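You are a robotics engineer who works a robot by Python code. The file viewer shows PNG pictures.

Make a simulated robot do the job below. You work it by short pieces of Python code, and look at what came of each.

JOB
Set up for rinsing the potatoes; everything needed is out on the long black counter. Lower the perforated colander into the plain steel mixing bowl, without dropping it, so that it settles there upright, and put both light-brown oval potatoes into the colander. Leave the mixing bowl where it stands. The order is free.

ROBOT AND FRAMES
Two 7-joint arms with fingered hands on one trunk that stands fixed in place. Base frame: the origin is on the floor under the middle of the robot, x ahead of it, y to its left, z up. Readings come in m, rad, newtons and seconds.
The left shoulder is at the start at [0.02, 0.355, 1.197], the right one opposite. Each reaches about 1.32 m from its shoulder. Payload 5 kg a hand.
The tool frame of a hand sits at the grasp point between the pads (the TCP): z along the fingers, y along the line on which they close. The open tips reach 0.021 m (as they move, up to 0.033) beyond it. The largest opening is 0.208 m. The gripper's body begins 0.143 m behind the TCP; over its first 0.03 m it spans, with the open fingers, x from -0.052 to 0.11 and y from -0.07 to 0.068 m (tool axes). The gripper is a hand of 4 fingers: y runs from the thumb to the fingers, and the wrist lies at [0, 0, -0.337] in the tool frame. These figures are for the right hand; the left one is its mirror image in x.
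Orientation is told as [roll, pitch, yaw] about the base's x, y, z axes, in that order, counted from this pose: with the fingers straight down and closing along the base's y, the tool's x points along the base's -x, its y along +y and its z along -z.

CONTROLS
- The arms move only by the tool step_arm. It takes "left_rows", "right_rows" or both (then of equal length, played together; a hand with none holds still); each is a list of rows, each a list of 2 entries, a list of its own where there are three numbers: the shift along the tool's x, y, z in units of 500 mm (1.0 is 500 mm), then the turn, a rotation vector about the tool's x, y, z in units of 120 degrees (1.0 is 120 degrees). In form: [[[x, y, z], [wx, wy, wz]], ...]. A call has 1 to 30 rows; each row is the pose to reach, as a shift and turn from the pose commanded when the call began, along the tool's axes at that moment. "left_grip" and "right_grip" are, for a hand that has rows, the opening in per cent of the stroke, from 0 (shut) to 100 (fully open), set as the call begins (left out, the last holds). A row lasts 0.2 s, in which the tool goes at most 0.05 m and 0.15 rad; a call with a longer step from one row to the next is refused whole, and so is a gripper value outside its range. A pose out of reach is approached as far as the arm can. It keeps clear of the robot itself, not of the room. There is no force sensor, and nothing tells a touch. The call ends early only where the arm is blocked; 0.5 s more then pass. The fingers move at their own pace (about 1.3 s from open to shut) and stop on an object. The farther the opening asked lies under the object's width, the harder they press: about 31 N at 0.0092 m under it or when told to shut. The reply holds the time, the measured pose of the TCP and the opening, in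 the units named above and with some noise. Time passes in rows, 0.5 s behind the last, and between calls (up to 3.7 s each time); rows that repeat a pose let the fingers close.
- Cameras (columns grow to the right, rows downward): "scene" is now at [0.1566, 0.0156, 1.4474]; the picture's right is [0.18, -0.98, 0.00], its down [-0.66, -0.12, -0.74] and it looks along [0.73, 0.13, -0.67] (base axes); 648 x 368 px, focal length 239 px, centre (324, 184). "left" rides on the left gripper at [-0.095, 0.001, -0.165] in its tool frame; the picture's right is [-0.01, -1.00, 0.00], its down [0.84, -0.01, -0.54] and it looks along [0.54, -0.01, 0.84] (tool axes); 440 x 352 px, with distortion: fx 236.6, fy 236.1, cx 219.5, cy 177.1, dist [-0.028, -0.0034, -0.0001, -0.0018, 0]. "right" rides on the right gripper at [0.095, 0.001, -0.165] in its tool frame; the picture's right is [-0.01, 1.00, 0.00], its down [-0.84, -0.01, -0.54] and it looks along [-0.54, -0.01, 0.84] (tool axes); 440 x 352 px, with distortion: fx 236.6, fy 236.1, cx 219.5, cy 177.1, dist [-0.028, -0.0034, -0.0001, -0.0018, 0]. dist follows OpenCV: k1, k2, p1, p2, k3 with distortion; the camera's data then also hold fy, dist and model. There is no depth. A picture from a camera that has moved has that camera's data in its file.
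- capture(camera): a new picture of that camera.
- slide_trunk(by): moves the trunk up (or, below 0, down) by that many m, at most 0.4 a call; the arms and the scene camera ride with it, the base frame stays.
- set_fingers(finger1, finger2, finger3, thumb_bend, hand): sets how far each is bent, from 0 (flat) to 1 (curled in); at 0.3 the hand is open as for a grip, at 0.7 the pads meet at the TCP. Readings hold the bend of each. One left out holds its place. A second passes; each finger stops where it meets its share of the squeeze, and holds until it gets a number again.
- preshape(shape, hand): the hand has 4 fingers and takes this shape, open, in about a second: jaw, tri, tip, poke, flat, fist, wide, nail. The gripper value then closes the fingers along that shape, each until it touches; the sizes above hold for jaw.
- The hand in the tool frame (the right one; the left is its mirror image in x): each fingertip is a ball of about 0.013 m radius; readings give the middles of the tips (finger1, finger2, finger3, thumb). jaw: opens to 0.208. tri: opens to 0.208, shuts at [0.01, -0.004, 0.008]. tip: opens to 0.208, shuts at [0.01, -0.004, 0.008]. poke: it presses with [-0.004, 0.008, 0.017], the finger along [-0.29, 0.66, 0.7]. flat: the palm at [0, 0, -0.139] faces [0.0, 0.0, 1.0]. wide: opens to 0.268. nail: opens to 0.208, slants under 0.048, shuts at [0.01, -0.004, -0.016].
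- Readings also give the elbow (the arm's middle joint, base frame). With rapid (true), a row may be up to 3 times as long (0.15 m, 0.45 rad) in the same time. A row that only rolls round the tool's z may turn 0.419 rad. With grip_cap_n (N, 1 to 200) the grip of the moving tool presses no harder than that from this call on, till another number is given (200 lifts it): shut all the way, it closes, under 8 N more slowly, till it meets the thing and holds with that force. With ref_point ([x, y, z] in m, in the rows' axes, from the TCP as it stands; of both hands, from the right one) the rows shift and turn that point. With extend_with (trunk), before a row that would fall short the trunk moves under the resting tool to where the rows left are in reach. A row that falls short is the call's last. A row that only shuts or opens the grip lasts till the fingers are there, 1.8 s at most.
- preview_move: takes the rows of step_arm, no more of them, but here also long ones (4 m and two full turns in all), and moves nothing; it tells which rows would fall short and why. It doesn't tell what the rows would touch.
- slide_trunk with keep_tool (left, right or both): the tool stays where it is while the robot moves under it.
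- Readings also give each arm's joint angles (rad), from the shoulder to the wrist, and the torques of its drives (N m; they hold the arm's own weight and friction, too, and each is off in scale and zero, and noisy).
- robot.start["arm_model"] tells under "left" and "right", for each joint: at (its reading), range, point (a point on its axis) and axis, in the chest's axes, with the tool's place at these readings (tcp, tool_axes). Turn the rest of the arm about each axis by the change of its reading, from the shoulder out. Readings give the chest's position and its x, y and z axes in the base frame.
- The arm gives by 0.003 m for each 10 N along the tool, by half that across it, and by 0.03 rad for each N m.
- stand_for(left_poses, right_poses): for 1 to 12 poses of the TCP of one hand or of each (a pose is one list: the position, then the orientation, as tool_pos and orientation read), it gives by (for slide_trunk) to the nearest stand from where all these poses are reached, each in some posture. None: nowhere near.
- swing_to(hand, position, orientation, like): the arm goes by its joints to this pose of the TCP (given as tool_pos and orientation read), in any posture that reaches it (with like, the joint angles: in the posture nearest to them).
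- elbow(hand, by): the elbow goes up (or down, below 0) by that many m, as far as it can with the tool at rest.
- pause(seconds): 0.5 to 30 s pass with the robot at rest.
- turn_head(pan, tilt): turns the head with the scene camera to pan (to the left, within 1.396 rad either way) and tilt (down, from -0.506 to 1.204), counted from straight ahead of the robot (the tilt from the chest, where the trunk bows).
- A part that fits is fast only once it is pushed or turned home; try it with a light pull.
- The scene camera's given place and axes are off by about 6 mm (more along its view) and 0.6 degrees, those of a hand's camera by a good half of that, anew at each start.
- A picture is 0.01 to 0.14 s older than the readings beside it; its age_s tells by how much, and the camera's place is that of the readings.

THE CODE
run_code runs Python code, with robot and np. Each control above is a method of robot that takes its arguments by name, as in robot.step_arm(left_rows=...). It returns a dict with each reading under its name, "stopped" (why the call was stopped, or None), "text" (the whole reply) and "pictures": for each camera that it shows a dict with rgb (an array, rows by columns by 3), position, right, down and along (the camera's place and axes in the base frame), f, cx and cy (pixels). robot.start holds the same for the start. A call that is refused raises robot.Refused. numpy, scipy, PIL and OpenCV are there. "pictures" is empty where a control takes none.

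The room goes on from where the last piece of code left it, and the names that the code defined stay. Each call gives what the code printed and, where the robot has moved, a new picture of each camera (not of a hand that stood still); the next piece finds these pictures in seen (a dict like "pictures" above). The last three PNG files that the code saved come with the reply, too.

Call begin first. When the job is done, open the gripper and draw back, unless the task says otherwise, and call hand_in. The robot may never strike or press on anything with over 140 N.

Request:
begin()

```text
The code runs in /workdir/runs/start0.
time: 0.0
left_tool_pos: [0.5962, 0.3166, 1.2504]
left_orientation: [0.001, 0.0, 0.129]
left_gripper_width: 0.2076
left_shape: jaw
left_bend: [0.3, 0.3, 0.3, 0.3]
left_fingertips: [[-0.0288, 0.117, 0.0081], [0.0297, 0.1174, 0.008], [0.0287, -0.1175, 0.0075], [-0.0299, -0.1173, 0.0076]]
left_joint angles: [2.012, 0.749, -1.356, 1.717, -1.138, 2.011, -0.339]
left_joint torques: [46.06, -5.75, 24.82, -7.63, 0.31, -1.35, -0.92]
left_elbow: [0.3792, 0.677, 1.3729]
right_tool_pos: [0.6487, -0.1873, 1.2601]
right_orientation: [0.0, 0.0, 0.13]
right_gripper_width: 0.2079
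right_shape: jaw
right_bend: [0.3, 0.3, 0.3, 0.3]
right_fingertips: [[0.0292, 0.1166, 0.0092], [-0.0293, 0.1156, 0.0096], [-0.0293, -0.1164, 0.0083], [0.029, -0.1174, 0.0083]]
right_joint angles: [1.976, 0.482, -1.328, 1.513, -1.204, 2.0, 2.601]
right_joint torques: [59.9, 0.86, 22.57, -11.72, -0.31, -0.25, -0.98]
right_elbow: [0.4461, -0.5581, 1.3867]
trunk travel left (down, up): [-0.575, 0.046]
chest position: [-0.0002, 0.0006, 1.1971]
chest axes: [[1.0, 0.0, -0.0008], [0.0, 1.0, 0.0], [0.0008, 0.0, 1.0]]
head pan, tilt: [0.178, 0.74]
at 0 s; pictures: scene, right, left
```

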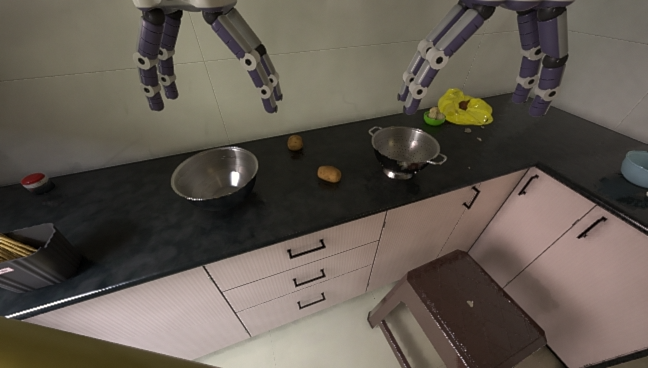

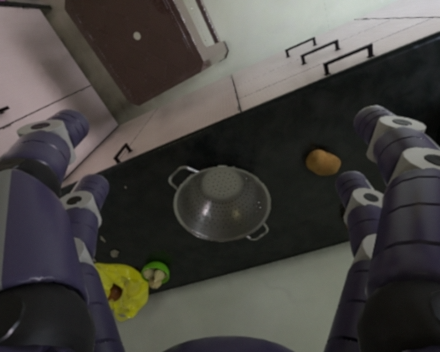

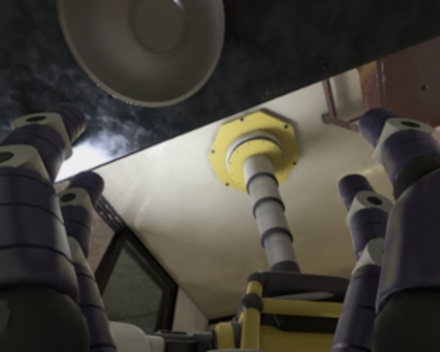

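```python
import cv2, json
from PIL import Image
s=robot.start
print(s.keys())
for k,p in s['pictures'].items():
    print(k,{a:(b if a!='rgb' else b.shape) for a,b in p.items()})
print(s['arm_model'])
def save(p,name,scale=2,crop=None):
    im=p['rgb'] if isinstance(p,dict) else p
    if crop: im=im[crop[1]:crop[3],crop[0]:crop[2]]
    im=cv2.resize(im,None,fx=scale,fy=scale,interpolation=cv2.INTER_CUBIC)
    Image.fromarray(im).save(name)
save(s['pictures']['scene'],'a.png',4,(150,80,500,240))
save(s['pictures']['right'],'b.png',3)
save(s['pictures']['left'],'c.png',3)
```

```text
dict_keys(['stopped', 'text', 'time', 'left_tool_pos', 'left_orientation', 'left_gripper_width', 'left_shape', 'left_bend', 'left_fingertips', 'left_joint angles', 'left_joint torques', 'left_elbow', 'right_tool_pos', 'right_orientation', 'right_gripper_width', 'right_shape', 'right_bend', 'right_fingertips', 'right_joint angles', 'right_joint torques', 'right_elbow', 'trunk travel left (down, up)', 'chest position', 'chest axes', 'head pan, tilt', 'pictures', 'arm_model'])
scene {'position': array([0.1566, 0.0156, 1.4474]), 'right': array([ 0.1771, -0.9842,  0.    ]), 'down': array([-0.663 , -0.1193, -0.7391]), 'along': array([ 0.7274,  0.1309, -0.6736]), 'f': 238.7, 'cx': 324.0, 'cy': 184.0, 'age_s': 0.069, 'rgb': (368, 648, 3)}
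right {'position': array([ 0.5533, -0.198 ,  1.4245]), 'right': array([-0.1137,  0.9935,  0.0013]), 'down': array([0.8363, 0.095 , 0.54  ]), 'along': array([ 0.5364,  0.0624, -0.8416]), 'f': 236.6, 'cx': 219.5, 'cy': 177.1, 'fy': 236.1, 'dist': array([-0.028 , -0.0034, -0.0001, -0.0018,  0.    ]), 'model': 'radial', 'age_s': 0.083, 'rgb': (352, 440, 3)}
left {'position': array([0.6901, 0.3318, 1.4165]), 'right': array([ 0.1436, -0.9896,  0.001 ]), 'down': array([-0.8348, -0.1206,  0.5372]), 'along': array([-0.5314, -0.078 , -0.8435]), 'f': 236.6, 'cx': 219.5, 'cy': 177.1, 'fy': 236.1, 'dist': array([-0.028 , -0.0034, -0.0001, -0.0018,  0.    ]), 'model': 'radial', 'age_s': 0.07, 'rgb': (352, 440, 3)}
{'left': {'at': [2.01254, 0.7491, -1.35664, 1.7181, -1.13865, 2.00992, -0.33912], 'range': [[-1.15192, 2.96706], [-0.40143, 2.56563], [-2.56563, 2.56563], [0.03491, 2.51327], [-2.86234, 2.86234], [-2.00713, 2.00713], [-3.00197, 3.00197]], 'point': [[0.02, 0.2686, 0.0], [0.02, 0.3553, 0.0], [0.1213, 0.4594, 0.0479], [0.3764, 0.6758, 0.1773], [0.4649, 0.5753, 0.2554], [0.5954, 0.3169, 0.3916], [0.5955, 0.3169, 0.3366]], 'axis': [[0.0, -1.0, 0.0], [-0.4275, 0.0, 0.904], [-0.662, -0.681, -0.3131], [0.5486, -0.1557, -0.8214], [-0.408, 0.8077, -0.4256], [0.8924, 0.4512, 0.0007], [-0.0008, 0.0001, 1.0]], 'slides': [False, False, False, False, False, False, False], 'tcp': [0.5957, 0.3169, 0.0544], 'tool_axes': [[-0.9917, -0.1287, -0.0008], [-0.1287, 0.9917, -0.0002], [0.0008, -0.0001, -1.0]]}, 'right': {'at': [1.97536, 0.48136, -1.32802, 1.51407, -1.20498, 1.9998, 2.60019], 'range': [[-1.15192, 2.96706], [-0.40143, 2.56563], [-2.56563, 2.56563], [0.03491, 2.51327], [-2.86234, 2.86234], [-2.00713, 2.00713], [-3.00197, 3.00197]], 'point': [[0.02, -0.2686, 0.0], [0.02, -0.3553, 0.0], [0.1446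, -0.4261, 0.0533], [0.4471, -0.5593, 0.1926], [0.5315, -0.4529, 0.2674], [0.648, -0.1865, 0.4008], [0.6481, -0.1865, 0.3458]], 'axis': [[0.0, -1.0, 0.0], [0.3936, 0.0, -0.9193], [0.8149, -0.4629, 0.3489], [-0.4843, -0.2131, 0.8485], [0.3642, 0.8328, 0.417], [-0.9161, 0.401, -0.0007], [0.001, 0.0007, -1.0]], 'slides': [False, False, False, False, False, False, False], 'tcp': [0.6484, -0.1863, 0.0637], 'tool_axes': [[-0.9917, -0.1285, -0.0011], [-0.1285, 0.9917, 0.0005], [0.001, 0.0007, -1.0]]}}
at 0 s; pictures: a.png, b.png, c.png
```

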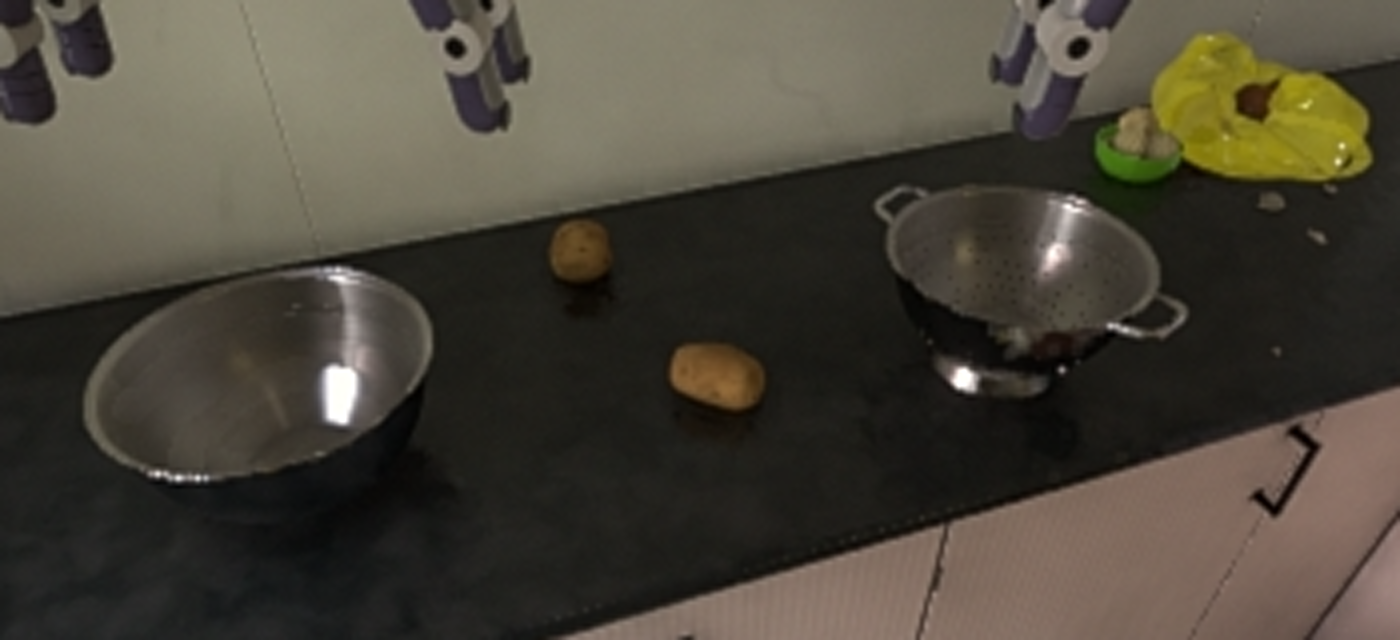

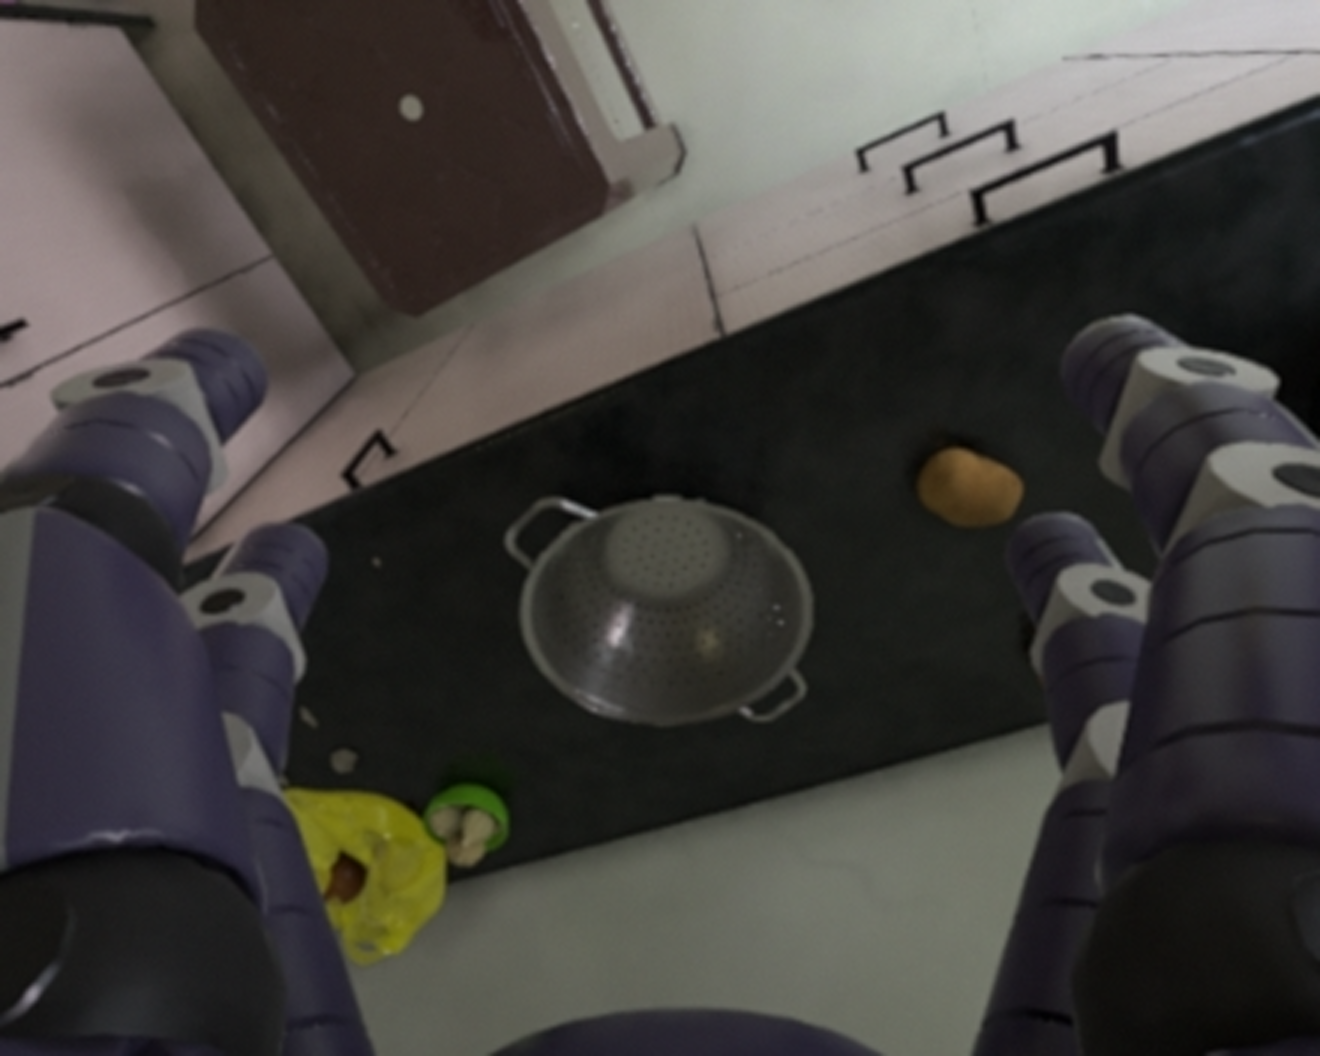

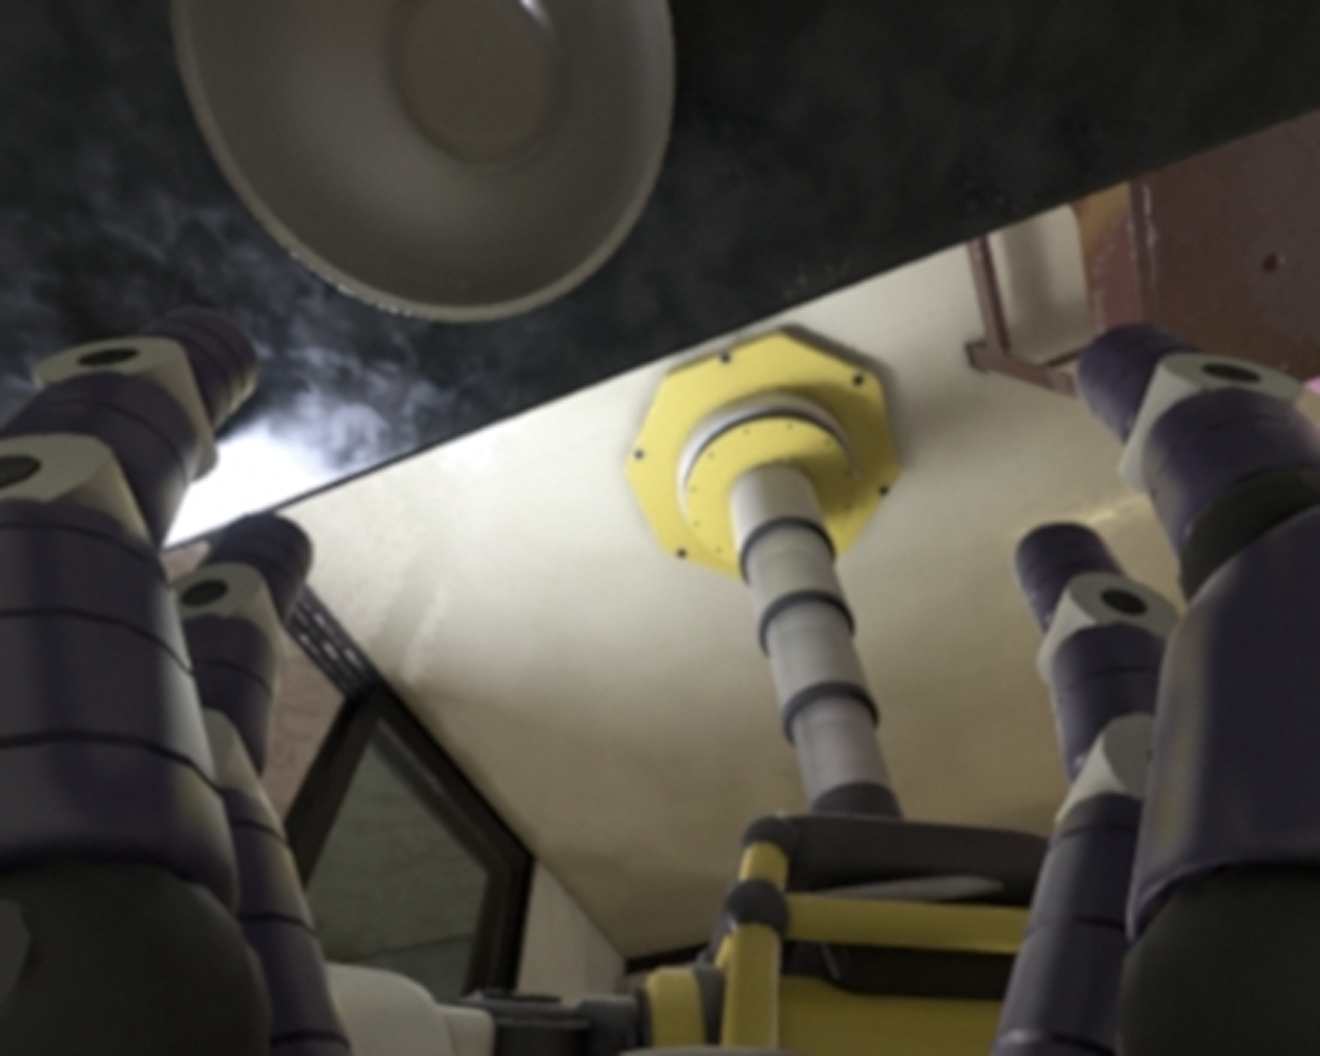

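```python
from scipy.spatial.transform import Rotation as Ro
from scipy.optimize import least_squares
np.set_printoptions(precision=4,suppress=True)
R0=np.diag([-1.,1,-1])
def Rm(o): return Ro.from_euler('xyz',o).as_matrix()@R0
def Om(R): return Ro.from_matrix(R@R0).as_euler('xyz')
def KD(p):
    return np.array([[p['f'],0,p['cx']],[0,p.get('fy',p['f']),p['cy']],[0,0,1.]]),np.array(p.get('dist',np.zeros(5)),float)
def CR(p): return np.array([p['right'],p['down'],p['along']]).T
def ray(p,uv):
    K,D=KD(p)
    n=cv2.undistortPoints(np.array(uv,float).reshape(-1,1,2),K,D).reshape(2)
    d=CR(p)@np.array([n[0],n[1],1]); return np.array(p['position']),d/np.linalg.norm(d)
def proj(p,X):
    K,D=KD(p); X=np.array(X,float).reshape(-1,3)
    c=(X-p['position'])@CR(p)
    return cv2.projectPoints(c,np.zeros(3),np.zeros(3),K,D)[0].reshape(-1,2)
def onz(p,uv,z):
    o,d=ray(p,uv); return o+d*(z-o[2])/d[2]
def tri(*a):
    A=np.zeros((3,3));b=np.zeros(3)
    for p,uv in a:
        o,d=ray(p,uv);M=np.eye(3)-np.outer(d,d);A+=M;b+=M@o
    X=np.linalg.solve(A,b)
    return X,[proj(p,X)[0]-uv for p,uv in a]
S0,Rr0,L0=[s['pictures'][k] for k in('scene','right','left')]
def sc(x,y): return ((x+.5)/4-.5+150,(y+.5)/4-.5+80)
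def h3(x,y): return ((x+.5)/3-.5,(y+.5)/3-.5)
print('pot1',tri((S0,sc(717,377)),(Rr0,h3(970,487))))
print('green',tri((S0,sc(1137,150)),(Rr0,h3(468,820))))
print('crumb',tri((S0,sc(1270,201)),(Rr0,h3(343,761))))
print('crumb',tri((S0,sc(1276,351)),(Rr0,h3(376,561))))
print('crumb',tri((S0,sc(1317,236)),(Rr0,h3(308,716))))
print('edge',tri((S0,sc(947,522)),(Rr0,h3(722,335))))
def circfit(obs,x0):
    def res(x):
        r=[]
        for p,pts in obs:
            for uv in pts:
                X=onz(p,uv,x[2]); r.append(np.hypot(X[0]-x[0],X[1]-x[1])-x[3])
        return r
    f=least_squares(res,x0); return f.x,np.std(f.fun)
print('col',circfit([(S0,[sc(*a) for a in[(887,240),(920,197),(1000,185),(1080,199),(1140,235),(1161,275),(1130,320),(1060,333),(980,320),(915,285)]]),(Rr0,[h3(*a) for a in [(520,605),(545,550),(600,512),(670,499),(745,515),(795,560),(813,610),(790,670),(740,708),(665,725),(590,708),(540,665)]])],[.8,-.2,.95,.12]))
print('bowl',circfit([(S0,[sc(*a) for a in[(84,410),(110,355),(190,298),(310,266),(390,280),(434,340),(410,400),(320,460),(190,483),(110,460)]]),(L0,[h3(*a) for a in [(172,10),(190,110),(250,215),(350,295),(460,323),(560,295),(640,205),(676,70)]])],[.7,.4,.95,.15]))
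```

```text
pot1 (array([0.8263, 0.1152, 0.8771]), [array([0.6748, 0.8435]), array([1.1259, 1.0648])])
green (array([ 1.3587, -0.3403,  0.8791]), [array([1.159 , 0.9128]), array([1.4526, 1.337 ])])
crumb (array([ 1.2718, -0.4835,  0.8711]), [array([1.8343, 0.6868]), array([2.1987, 1.083 ])])
crumb (array([ 0.9743, -0.4166,  0.8679]), [array([1.9549, 0.6232]), array([2.3155, 1.0591])])
crumb (array([ 1.1914, -0.5107,  0.876 ]), [array([1.7452, 0.4915]), array([2.0761, 0.8333])])
edge (array([ 0.7397, -0.1113,  0.812 ]), [array([2.7961, 1.9261]), array([3.5212, 2.5666])])
col (array([ 0.924 , -0.1452,  0.9831,  0.118 ]), np.float64(0.004168958950715257))
bowl (array([0.677 , 0.4557, 0.9697, 0.1323]), np.float64(0.0018350493546289873))
at 0 s; pictures: none, as the robot has not moved
```

```python
ims=[]
for pan,tilt in [(0.3,0.0),(0.9,0.5),(-0.6,0.4)]:
    r=robot.turn_head(pan=pan,tilt=tilt)
    p=r['pictures'].get('scene') or robot.capture(camera='scene')['pictures']['scene']
    ims.append(p['rgb'])
r=robot.turn_head(pan=0.178,tilt=0.74)
print(r['text'])
save(np.vstack(ims),'a.png',1.5)
```

```text
time: 6.4
left_tool_pos: [0.5963, 0.3166, 1.2504]
left_orientation: [0.001, 0.0, 0.129]
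left_gripper_width: 0.2076
left_shape: jaw
left_bend: [0.3, 0.3, 0.3, 0.3]
left_fingertips: [[-0.0288, 0.117, 0.0081], [0.0297, 0.1174, 0.008], [0.0287, -0.1175, 0.0075], [-0.0299, -0.1173, 0.0076]]
left_joint angles: [2.012, 0.749, -1.356, 1.717, -1.138, 2.011, -0.339]
left_joint torques: [46.25, -7.67, 26.41, -7.46, 0.26, -1.03, -0.81]
left_elbow: [0.3792, 0.677, 1.3729]
right_tool_pos: [0.6488, -0.1873, 1.26]
right_orientation: [0.0, 0.0, 0.13]
right_gripper_width: 0.2079
right_shape: jaw
right_bend: [0.3, 0.3, 0.3, 0.3]
right_fingertips: [[0.0292, 0.1166, 0.0092], [-0.0293, 0.1156, 0.0096], [-0.0293, -0.1164, 0.0083], [0.029, -0.1174, 0.0083]]
right_joint angles: [1.976, 0.482, -1.328, 1.513, -1.204, 2.0, 2.601]
right_joint torques: [58.36, -0.15, 24.67, -10.76, -0.45, -0.27, -0.52]
right_elbow: [0.4461, -0.5581, 1.3867]
trunk travel left (down, up): [-0.575, 0.046]
chest position: [-0.0002, 0.0006, 1.1971]
chest axes: [[1.0, 0.0, -0.0008], [0.0, 1.0, 0.0], [0.0008, 0.0, 1.0]]
head pan, tilt: [0.18, 0.74]
at 6 s; pictures: scene, a.png
```

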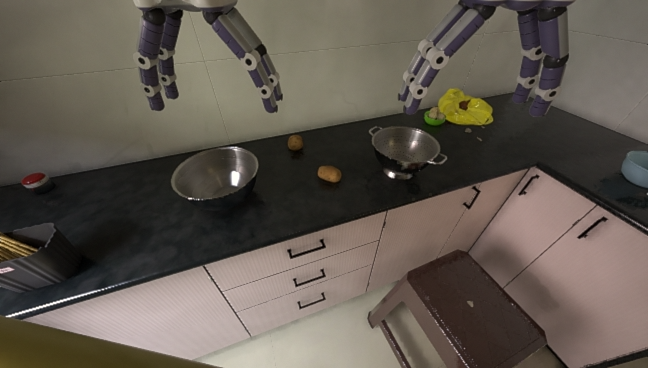

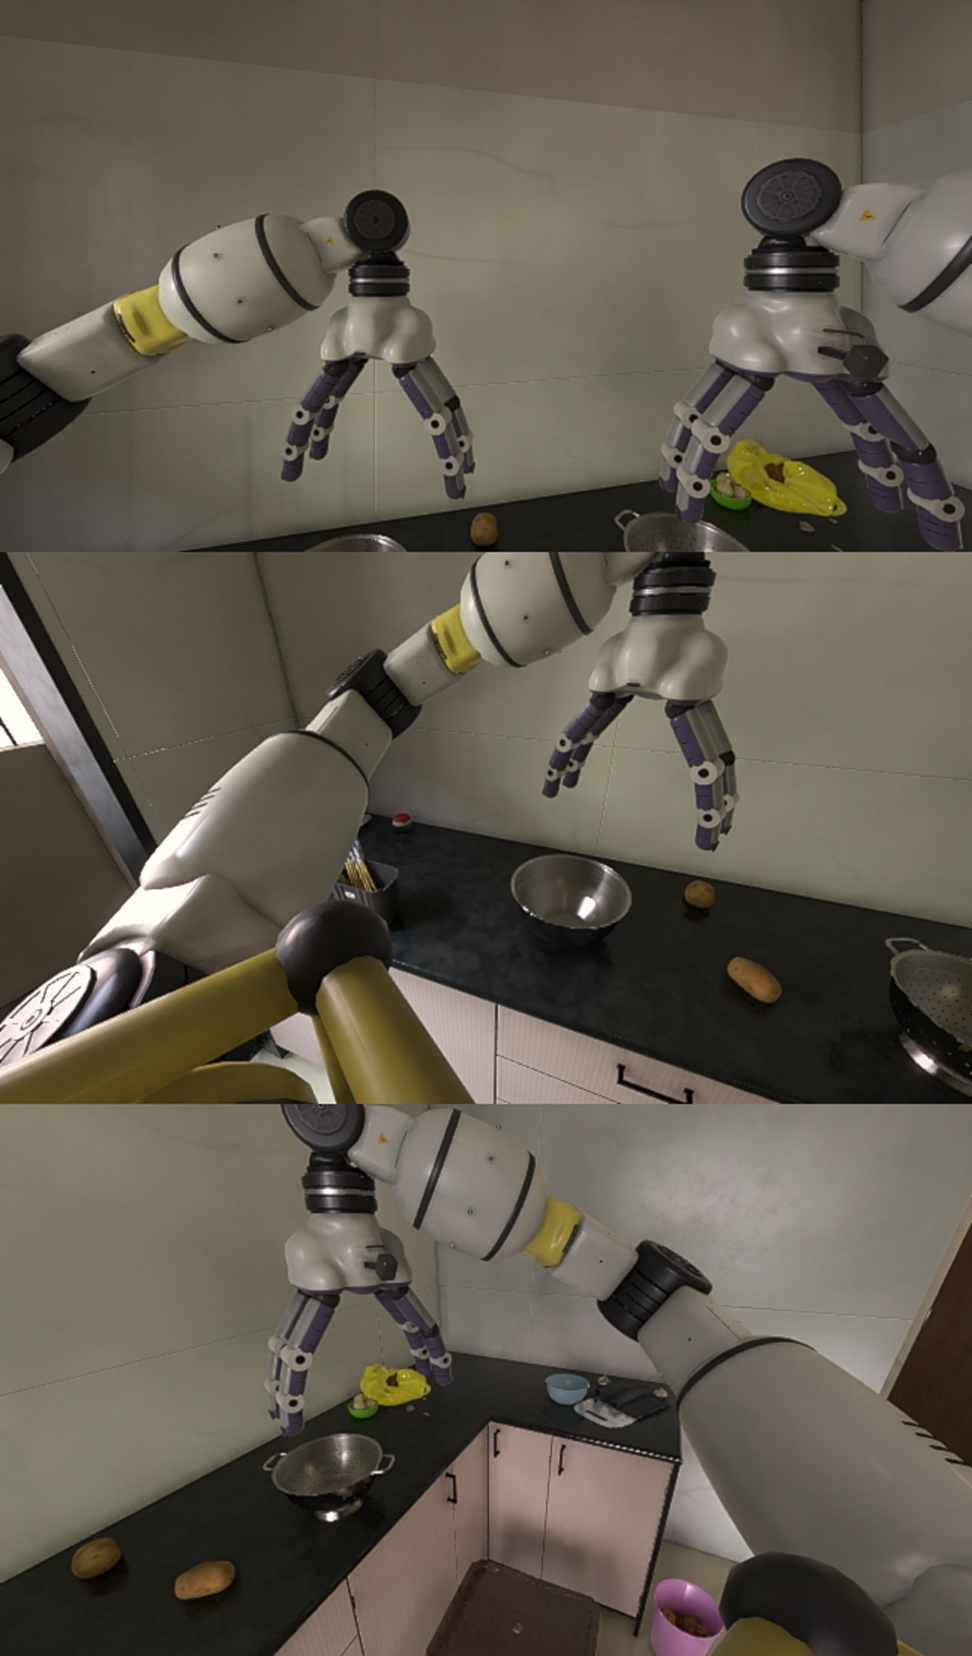

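```python
for uv in [sc(0,318),sc(560,218),sc(1000,137),sc(1400,62)]: print('wall',onz(S0,uv,0.85))
for uv in [sc(560,636),sc(947,515),sc(1400,383)]: print('edge',onz(S0,uv,0.85))
print('pot2',onz(S0,sc(580,252),0.877))
last=r
CMD={h:[np.array(r[h+'_tool_pos']),Rm(r[h+'_orientation'])] for h in('left','right')}
def sync(h,r=None):
    r=r or last
    CMD[h]=[np.array(r[h+'_tool_pos']),Rm(r[h+'_orientation'])]
def rows_for(h,wps,step=0.04,astep=0.12):
    p0,Q0=CMD[h]; rows=[]; poses=[]; p,Q=p0,Q0
    for (p1,Q1) in wps:
        p1=np.array(p1,float); Q1=Q if Q1 is None else (Q1 if np.shape(Q1)==(3,3) else Rm(Q1))
        rv=Ro.from_matrix(Q.T@Q1).as_rotvec()
        n=max(1,int(np.ceil(max(np.linalg.norm(p1-p)/step,np.linalg.norm(rv)/astep))))
        for i in range(1,n+1):
            poses.append((p+(p1-p)*i/n,Q@Ro.from_rotvec(rv*i/n).as_matrix()))
        p,Q=p1,Q1
    return poses
def torows(h,poses):
    p0,Q0=CMD[h]
    return [[(Q0.T@(p-p0)/0.5).tolist(),(Ro.from_matrix(Q0.T@Q).as_rotvec()/np.radians(120)).tolist()] for p,Q in poses]
def rep(h,r=None):
    r=r or last
    print(h,'t',r['time'],'pos',np.array(r[h+'_tool_pos']),'ori',np.array(r[h+'_orientation']),'w',r[h+'_gripper_width'],'err',np.array(r[h+'_tool_pos'])-CMD[h][0],'stop',r['stopped'])
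    print('   q',r[h+'_joint angles'],'tau',r[h+'_joint torques'],'elb',r[h+'_elbow'])
def move(h,wps,grip=None,step=0.04,astep=0.12,hold=0,quiet=False,**kw):
    global last
    poses=rows_for(h,wps,step,astep); poses+= [poses[-1]]*hold
    while poses:
        ch,poses=poses[:30],poses[30:]
        a={h+'_rows':torows(h,ch)}
        if grip is not None: a[h+'_grip']=grip
        r=robot.step_arm(**a,**kw); last=r
        CMD[h]=[ch[-1][0].copy(),ch[-1][1].copy()]
        if r['stopped'] or np.linalg.norm(np.array(r[h+'_tool_pos'])-CMD[h][0])>0.015:
            print('STOP/short',r['text']); rep(h); sync(h); return r
    if not quiet: rep(h)
    return r
def preview(h,wps):
    poses=rows_for(h,wps,0.1,0.3)
    r=robot.preview_move(**{h+'_rows':torows(h,poses)}); print(r['text']); return r
def cap(c): return robot.capture(camera=c)['pictures'][c]
preview('right',[([0.8,-0.15,1.2],[0,0,0.13])]);
```

```text
wall [0.8246 0.8791 0.85  ]
wall [1.1237 0.358  0.85  ]
wall [ 1.4369 -0.1753  0.85  ]
wall [ 1.8128 -0.8073  0.85  ]
edge [0.5466 0.1895 0.85  ]
edge [ 0.7196 -0.0948  0.85  ]
edge [ 0.9708 -0.5283  0.85  ]
pot2 [1.0146 0.3008 0.877 ]
every row is in reach
right fingertips at the last pose, as now bent (base frame): [[0.756, -0.038, 1.192], [0.814, -0.03, 1.192], [0.844, -0.26, 1.191], [0.786, -0.269, 1.192]]
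at 6 s; pictures: scene
```

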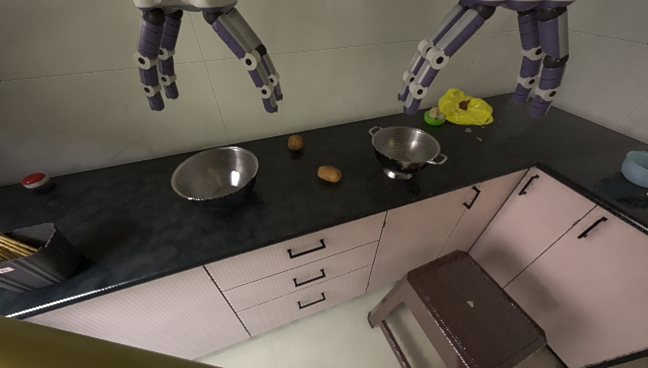

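```python
V={}
move('right',[([0.78,-0.16,1.15],[0,0,0.13])],hold=1); V['c1']=cap('right')
move('right',[([0.90,-0.15,1.15],[0,0,0.13])],hold=1); V['c2']=cap('right')
move('right',[([0.90,-0.25,1.15],[0,0,0.6])],hold=1); V['c3']=cap('right')
for k,n in zip(['c1','c2','c3'],'abc'): save(V[k],n+'.png',3)
```

```text
right t 8.2 pos [ 0.7784 -0.1593  1.1502] ori [0.    0.002 0.13 ] w 0.2079 err [-0.0016  0.0007  0.0002] stop None
   q [1.997, 0.363, -1.672, 1.264, -1.208, 1.74, 2.351] tau [67.6, 2.75, 22.97, -11.53, -0.06, 0.19, -0.45] elb [0.469, -0.5022, 1.3971]
right t 9.6 pos [ 0.8992 -0.1495  1.1522] ori [0.    0.002 0.13 ] w 0.2079 err [-0.0008  0.0005  0.0022] stop None
   q [1.934, 0.108, -1.7, 0.684, -1.271, 1.794, 2.028] tau [76.76, 4.79, 14.38, -11.39, -0.16, 0.51, -0.95] elb [0.4963, -0.3721, 1.3735]
right t 11.2 pos [ 0.8991 -0.249   1.1511] ori [ 0.003 -0.002  0.601] w 0.2079 err [-0.0009  0.001   0.0011] stop None
   q [1.93, 0.269, -1.679, 0.801, -1.309, 1.801, 1.515] tau [73.81, -0.43, 15.93, -8.97, -0.3, -0.36, -0.66] elb [0.4923, -0.4565, 1.3697]
at 11 s; pictures: scene, right, a.png, b.png, c.png
```

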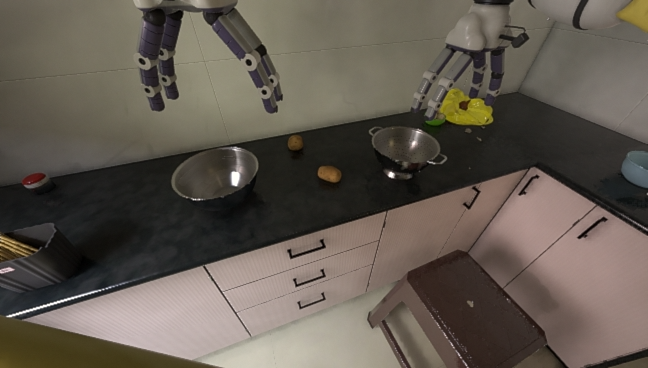

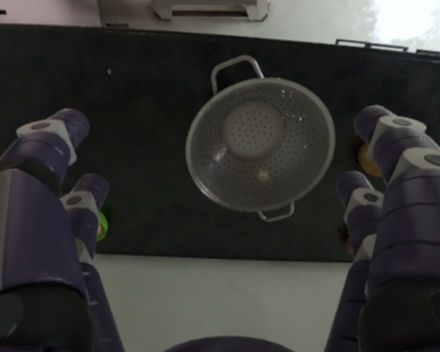

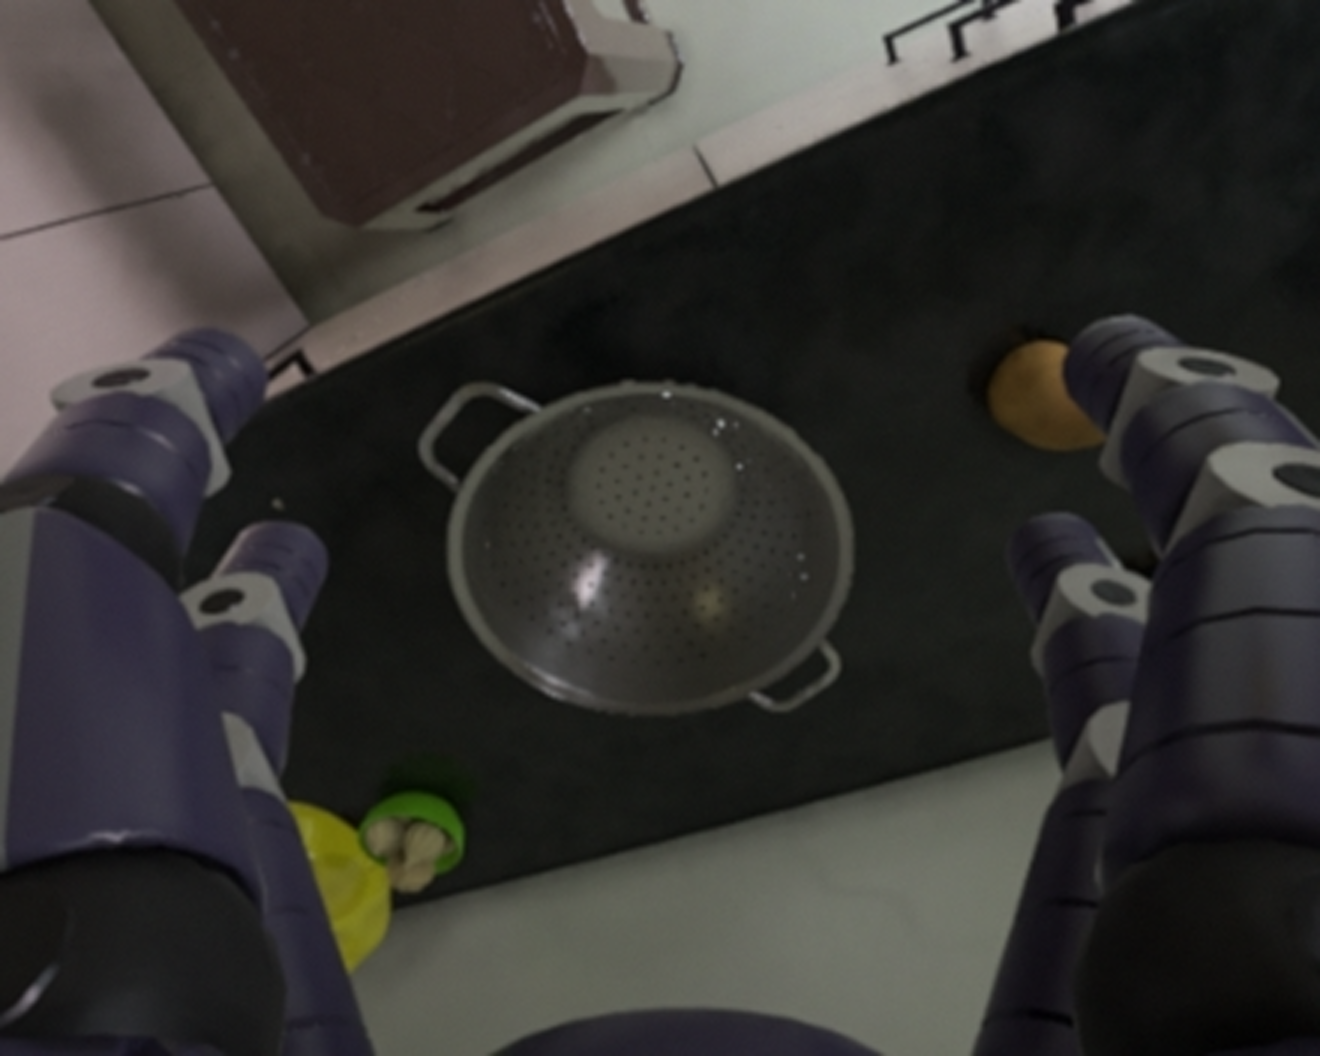

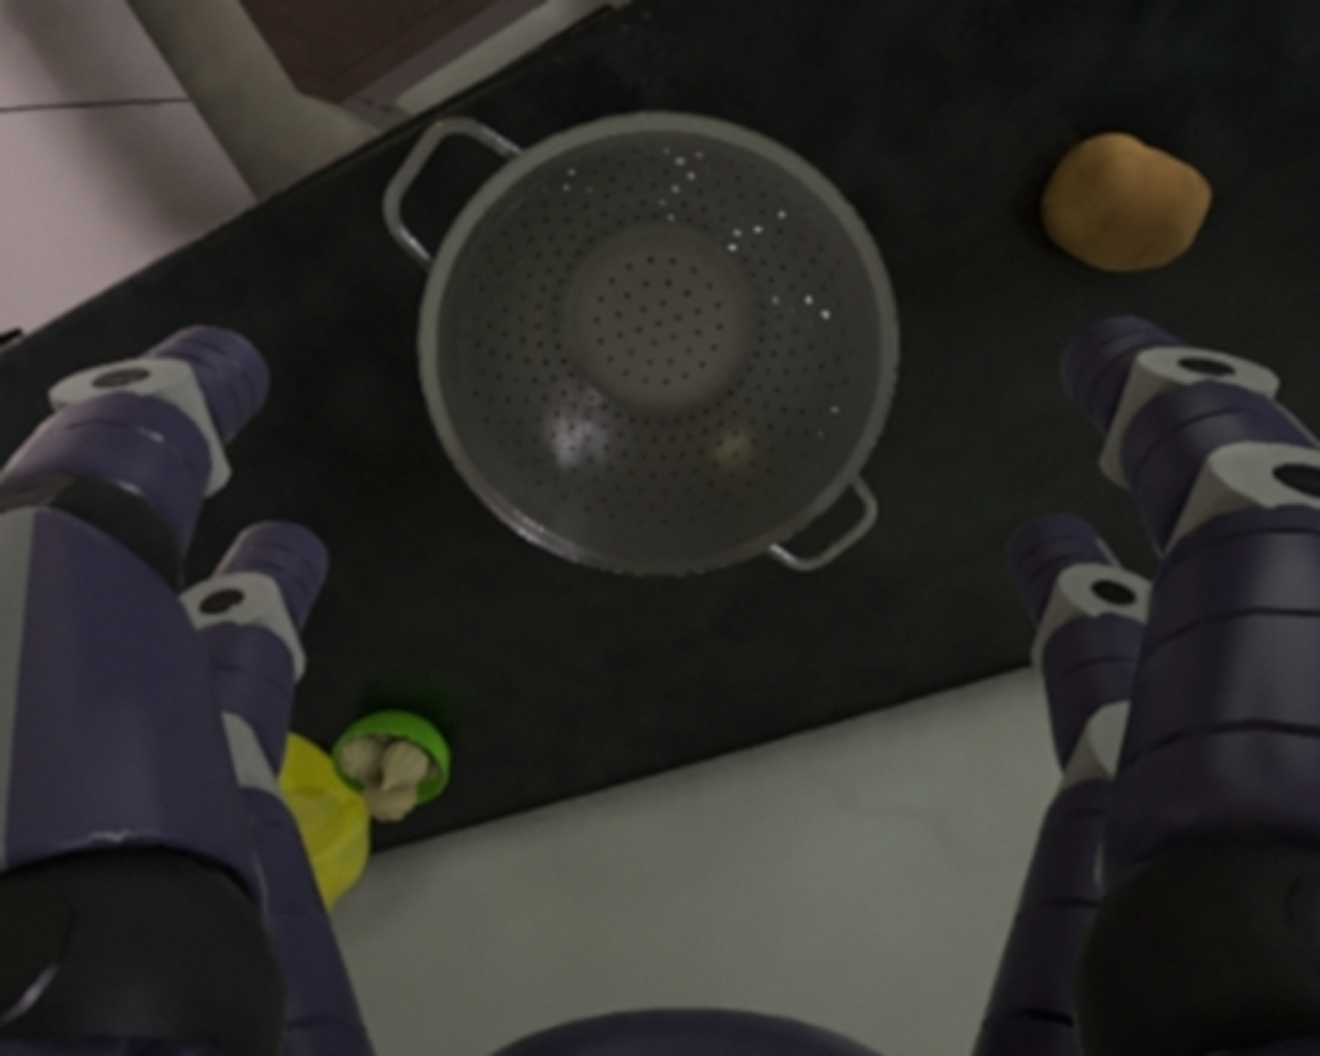

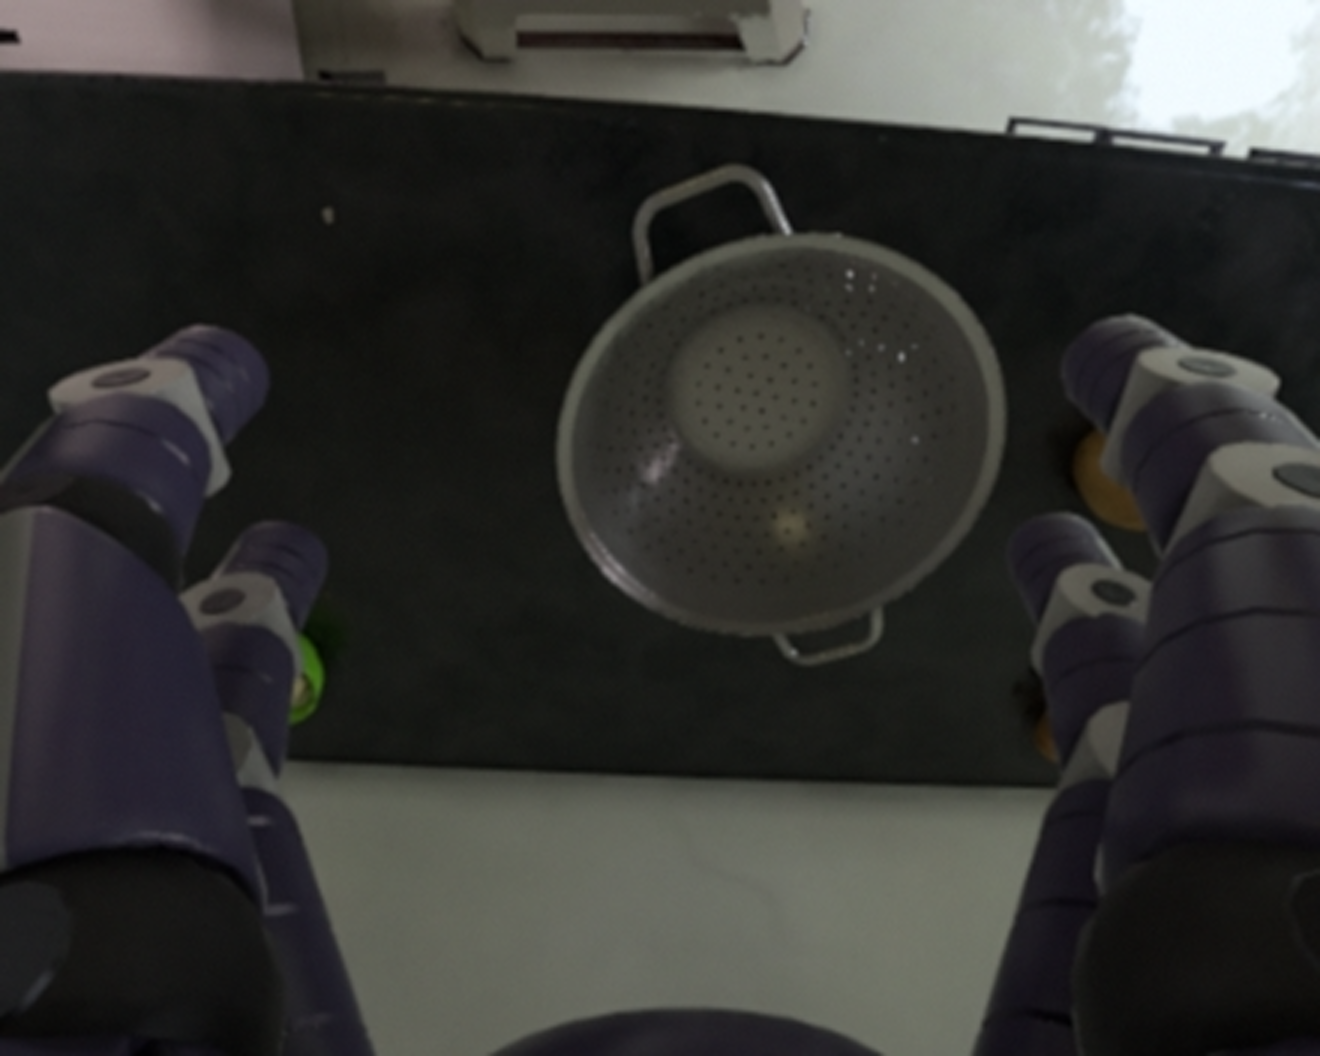

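```python
H=lambda L:[h3(*a) for a in L]
colobs=[(V['c1'],H([(447,545),(470,470),(540,408),(650,381),(750,403),(820,455),(853,540),(835,620),(750,695),(650,715),(550,695),(475,630)])),
(V['c2'],H([(418,345),(432,262),(520,152),(660,111),(790,152),(870,235),(899,345),(862,470),(770,547),(660,575),(540,545),(450,455)])),
(V['c3'],H([(557,450),(580,355),(650,282),(790,233),(900,255),(975,320),(1006,415),(975,515),(880,607),(770,636),(660,612),(585,545)]))]
print(circfit(colobs,[.9,-.15,.97,.12]))
print(circfit(colobs+[(Rr0,H([(520,605),(545,550),(600,512),(670,499),(745,515),(795,560),(813,610),(790,670),(740,708),(665,725),(590,708),(540,665)]))],[.9,-.15,.97,.12]))
def T(*a): 
    X,e=tri(*[(p,h3(*uv)) for p,uv in a]); return X,np.abs(e).max()
print('floor',T((V['c1'],(653,485)),(V['c2'],(659,319)),(V['c3'],(757,390))))
print('crumb',T((V['c1'],(278,504)),(V['c3'],(328,214)),(Rr0,(376,561))))
print('hA1',T((V['c1'],(537,409)),(V['c2'],(517,154)),(V['c3'],(785,234))))
print('hA2',T((V['c1'],(458,487)),(V['c2'],(430,265)),(V['c3'],(647,282))))
print('hA3',T((V['c1'],(475,389)),(V['c2'],(448,126)),(V['c3'],(742,172))))
print('hA4',T((V['c1'],(425,447)),(V['c2'],(391,203)),(V['c3'],(643,213))))
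print('hB1',T((V['c1'],(823,643)),(V['c2'],(857,480)),(V['c3'],(877,608))))
print('hB2',T((V['c1'],(753,696)),(V['c2'],(773,548)),(V['c3'],(779,636))))
print('hB3',T((V['c1'],(835,668)),(V['c2'],(871,516)),(V['c3'],(873,643))))
print('hB4',T((V['c1'],(782,707)),(V['c2'],(808,566)),(V['c3'],(803,661))))
print('pot1',T((V['c2'],(1125,203)),(Rr0,(970,487))))
```

```text
(array([ 0.9334, -0.1475,  0.969 ,  0.1215]), np.float64(0.0009894188902203546))
(array([ 0.9331, -0.1477,  0.9695,  0.1211]), np.float64(0.0010337278233757798))
floor (array([ 0.9313, -0.1478,  0.8602]), np.float64(0.6744685782416013))
crumb (array([ 0.988 , -0.4325,  0.8463]), np.float64(0.7809723811390938))
hA1 (array([ 0.8365, -0.2199,  0.9648]), np.float64(0.4934584641695494))
hA2 (array([ 0.8895, -0.2619,  0.9643]), np.float64(0.5756732218317921))
hA3 (array([ 0.8281, -0.2514,  0.9648]), np.float64(1.480014969530032))
hA4 (array([ 0.8647, -0.279 ,  0.9645]), np.float64(1.2416936090870365))
hB1 (array([ 0.9795, -0.0294,  0.9637]), np.float64(0.6552508119532945))
hB2 (array([ 1.0317, -0.0669,  0.9636]), np.float64(0.6350854018792234))
hB3 (array([ 0.9996, -0.0162,  0.9671]), np.float64(0.619098448652494))
hB4 (array([ 1.0363, -0.0454,  0.9697]), np.float64(0.4816937488125177))
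pot1 (array([0.8272, 0.1159, 0.8703]), np.float64(0.5139762889006647))
at 11 s; pictures: none, as the robot has not moved
```

```python
move('left',[([0.68,0.44,1.16],[0,0,0.13])],hold=1); V['b1']=cap('left')
move('left',[([0.79,0.47,1.16],[0,0,0.13])],hold=1); V['b2']=cap('left')
move('left',[([0.76,0.36,1.16],[0,0,-0.5])],hold=1); V['b3']=cap('left')
for k,n in zip(['b1','b2','b3'],'abc'): save(V[k],n+'.png',3)
```

```text
left t 12.8 pos [0.6798 0.4404 1.1607] ori [0.    0.003 0.13 ] w 0.2077 err [-0.0002  0.0004  0.0007] stop None
   q [2.082, 0.885, -1.689, 1.616, -1.227, 1.831, -0.684] tau [47.44, -10.29, 26.7, -4.79, 0.39, -1.2, -1.01] elb [0.3293, 0.7252, 1.3655]
left t 14.1 pos [0.7901 0.4709 1.1615] ori [0.002 0.003 0.13 ] w 0.2077 err [0.0001 0.0009 0.0015] stop None
   q [2.037, 0.737, -1.737, 1.26, -1.285, 1.822, -0.911] tau [53.58, -12.35, 24.91, -5.79, 0.28, -1.18, -0.99] elb [0.3818, 0.6706, 1.3752]
left t 15.9 pos [0.7608 0.3615 1.1605] ori [-0.002 -0.002 -0.497] w 0.2077 err [0.0008 0.0015 0.0005] stop None
   q [2.012, 0.672, -1.66, 1.396, -1.258, 1.81, -1.321] tau [56.69, -10.14, 28.13, -4.08, 0.34, -0.78, -0.78] elb [0.4021, 0.6459, 1.3744]
at 16 s; pictures: scene, left, a.png, b.png, c.png
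```

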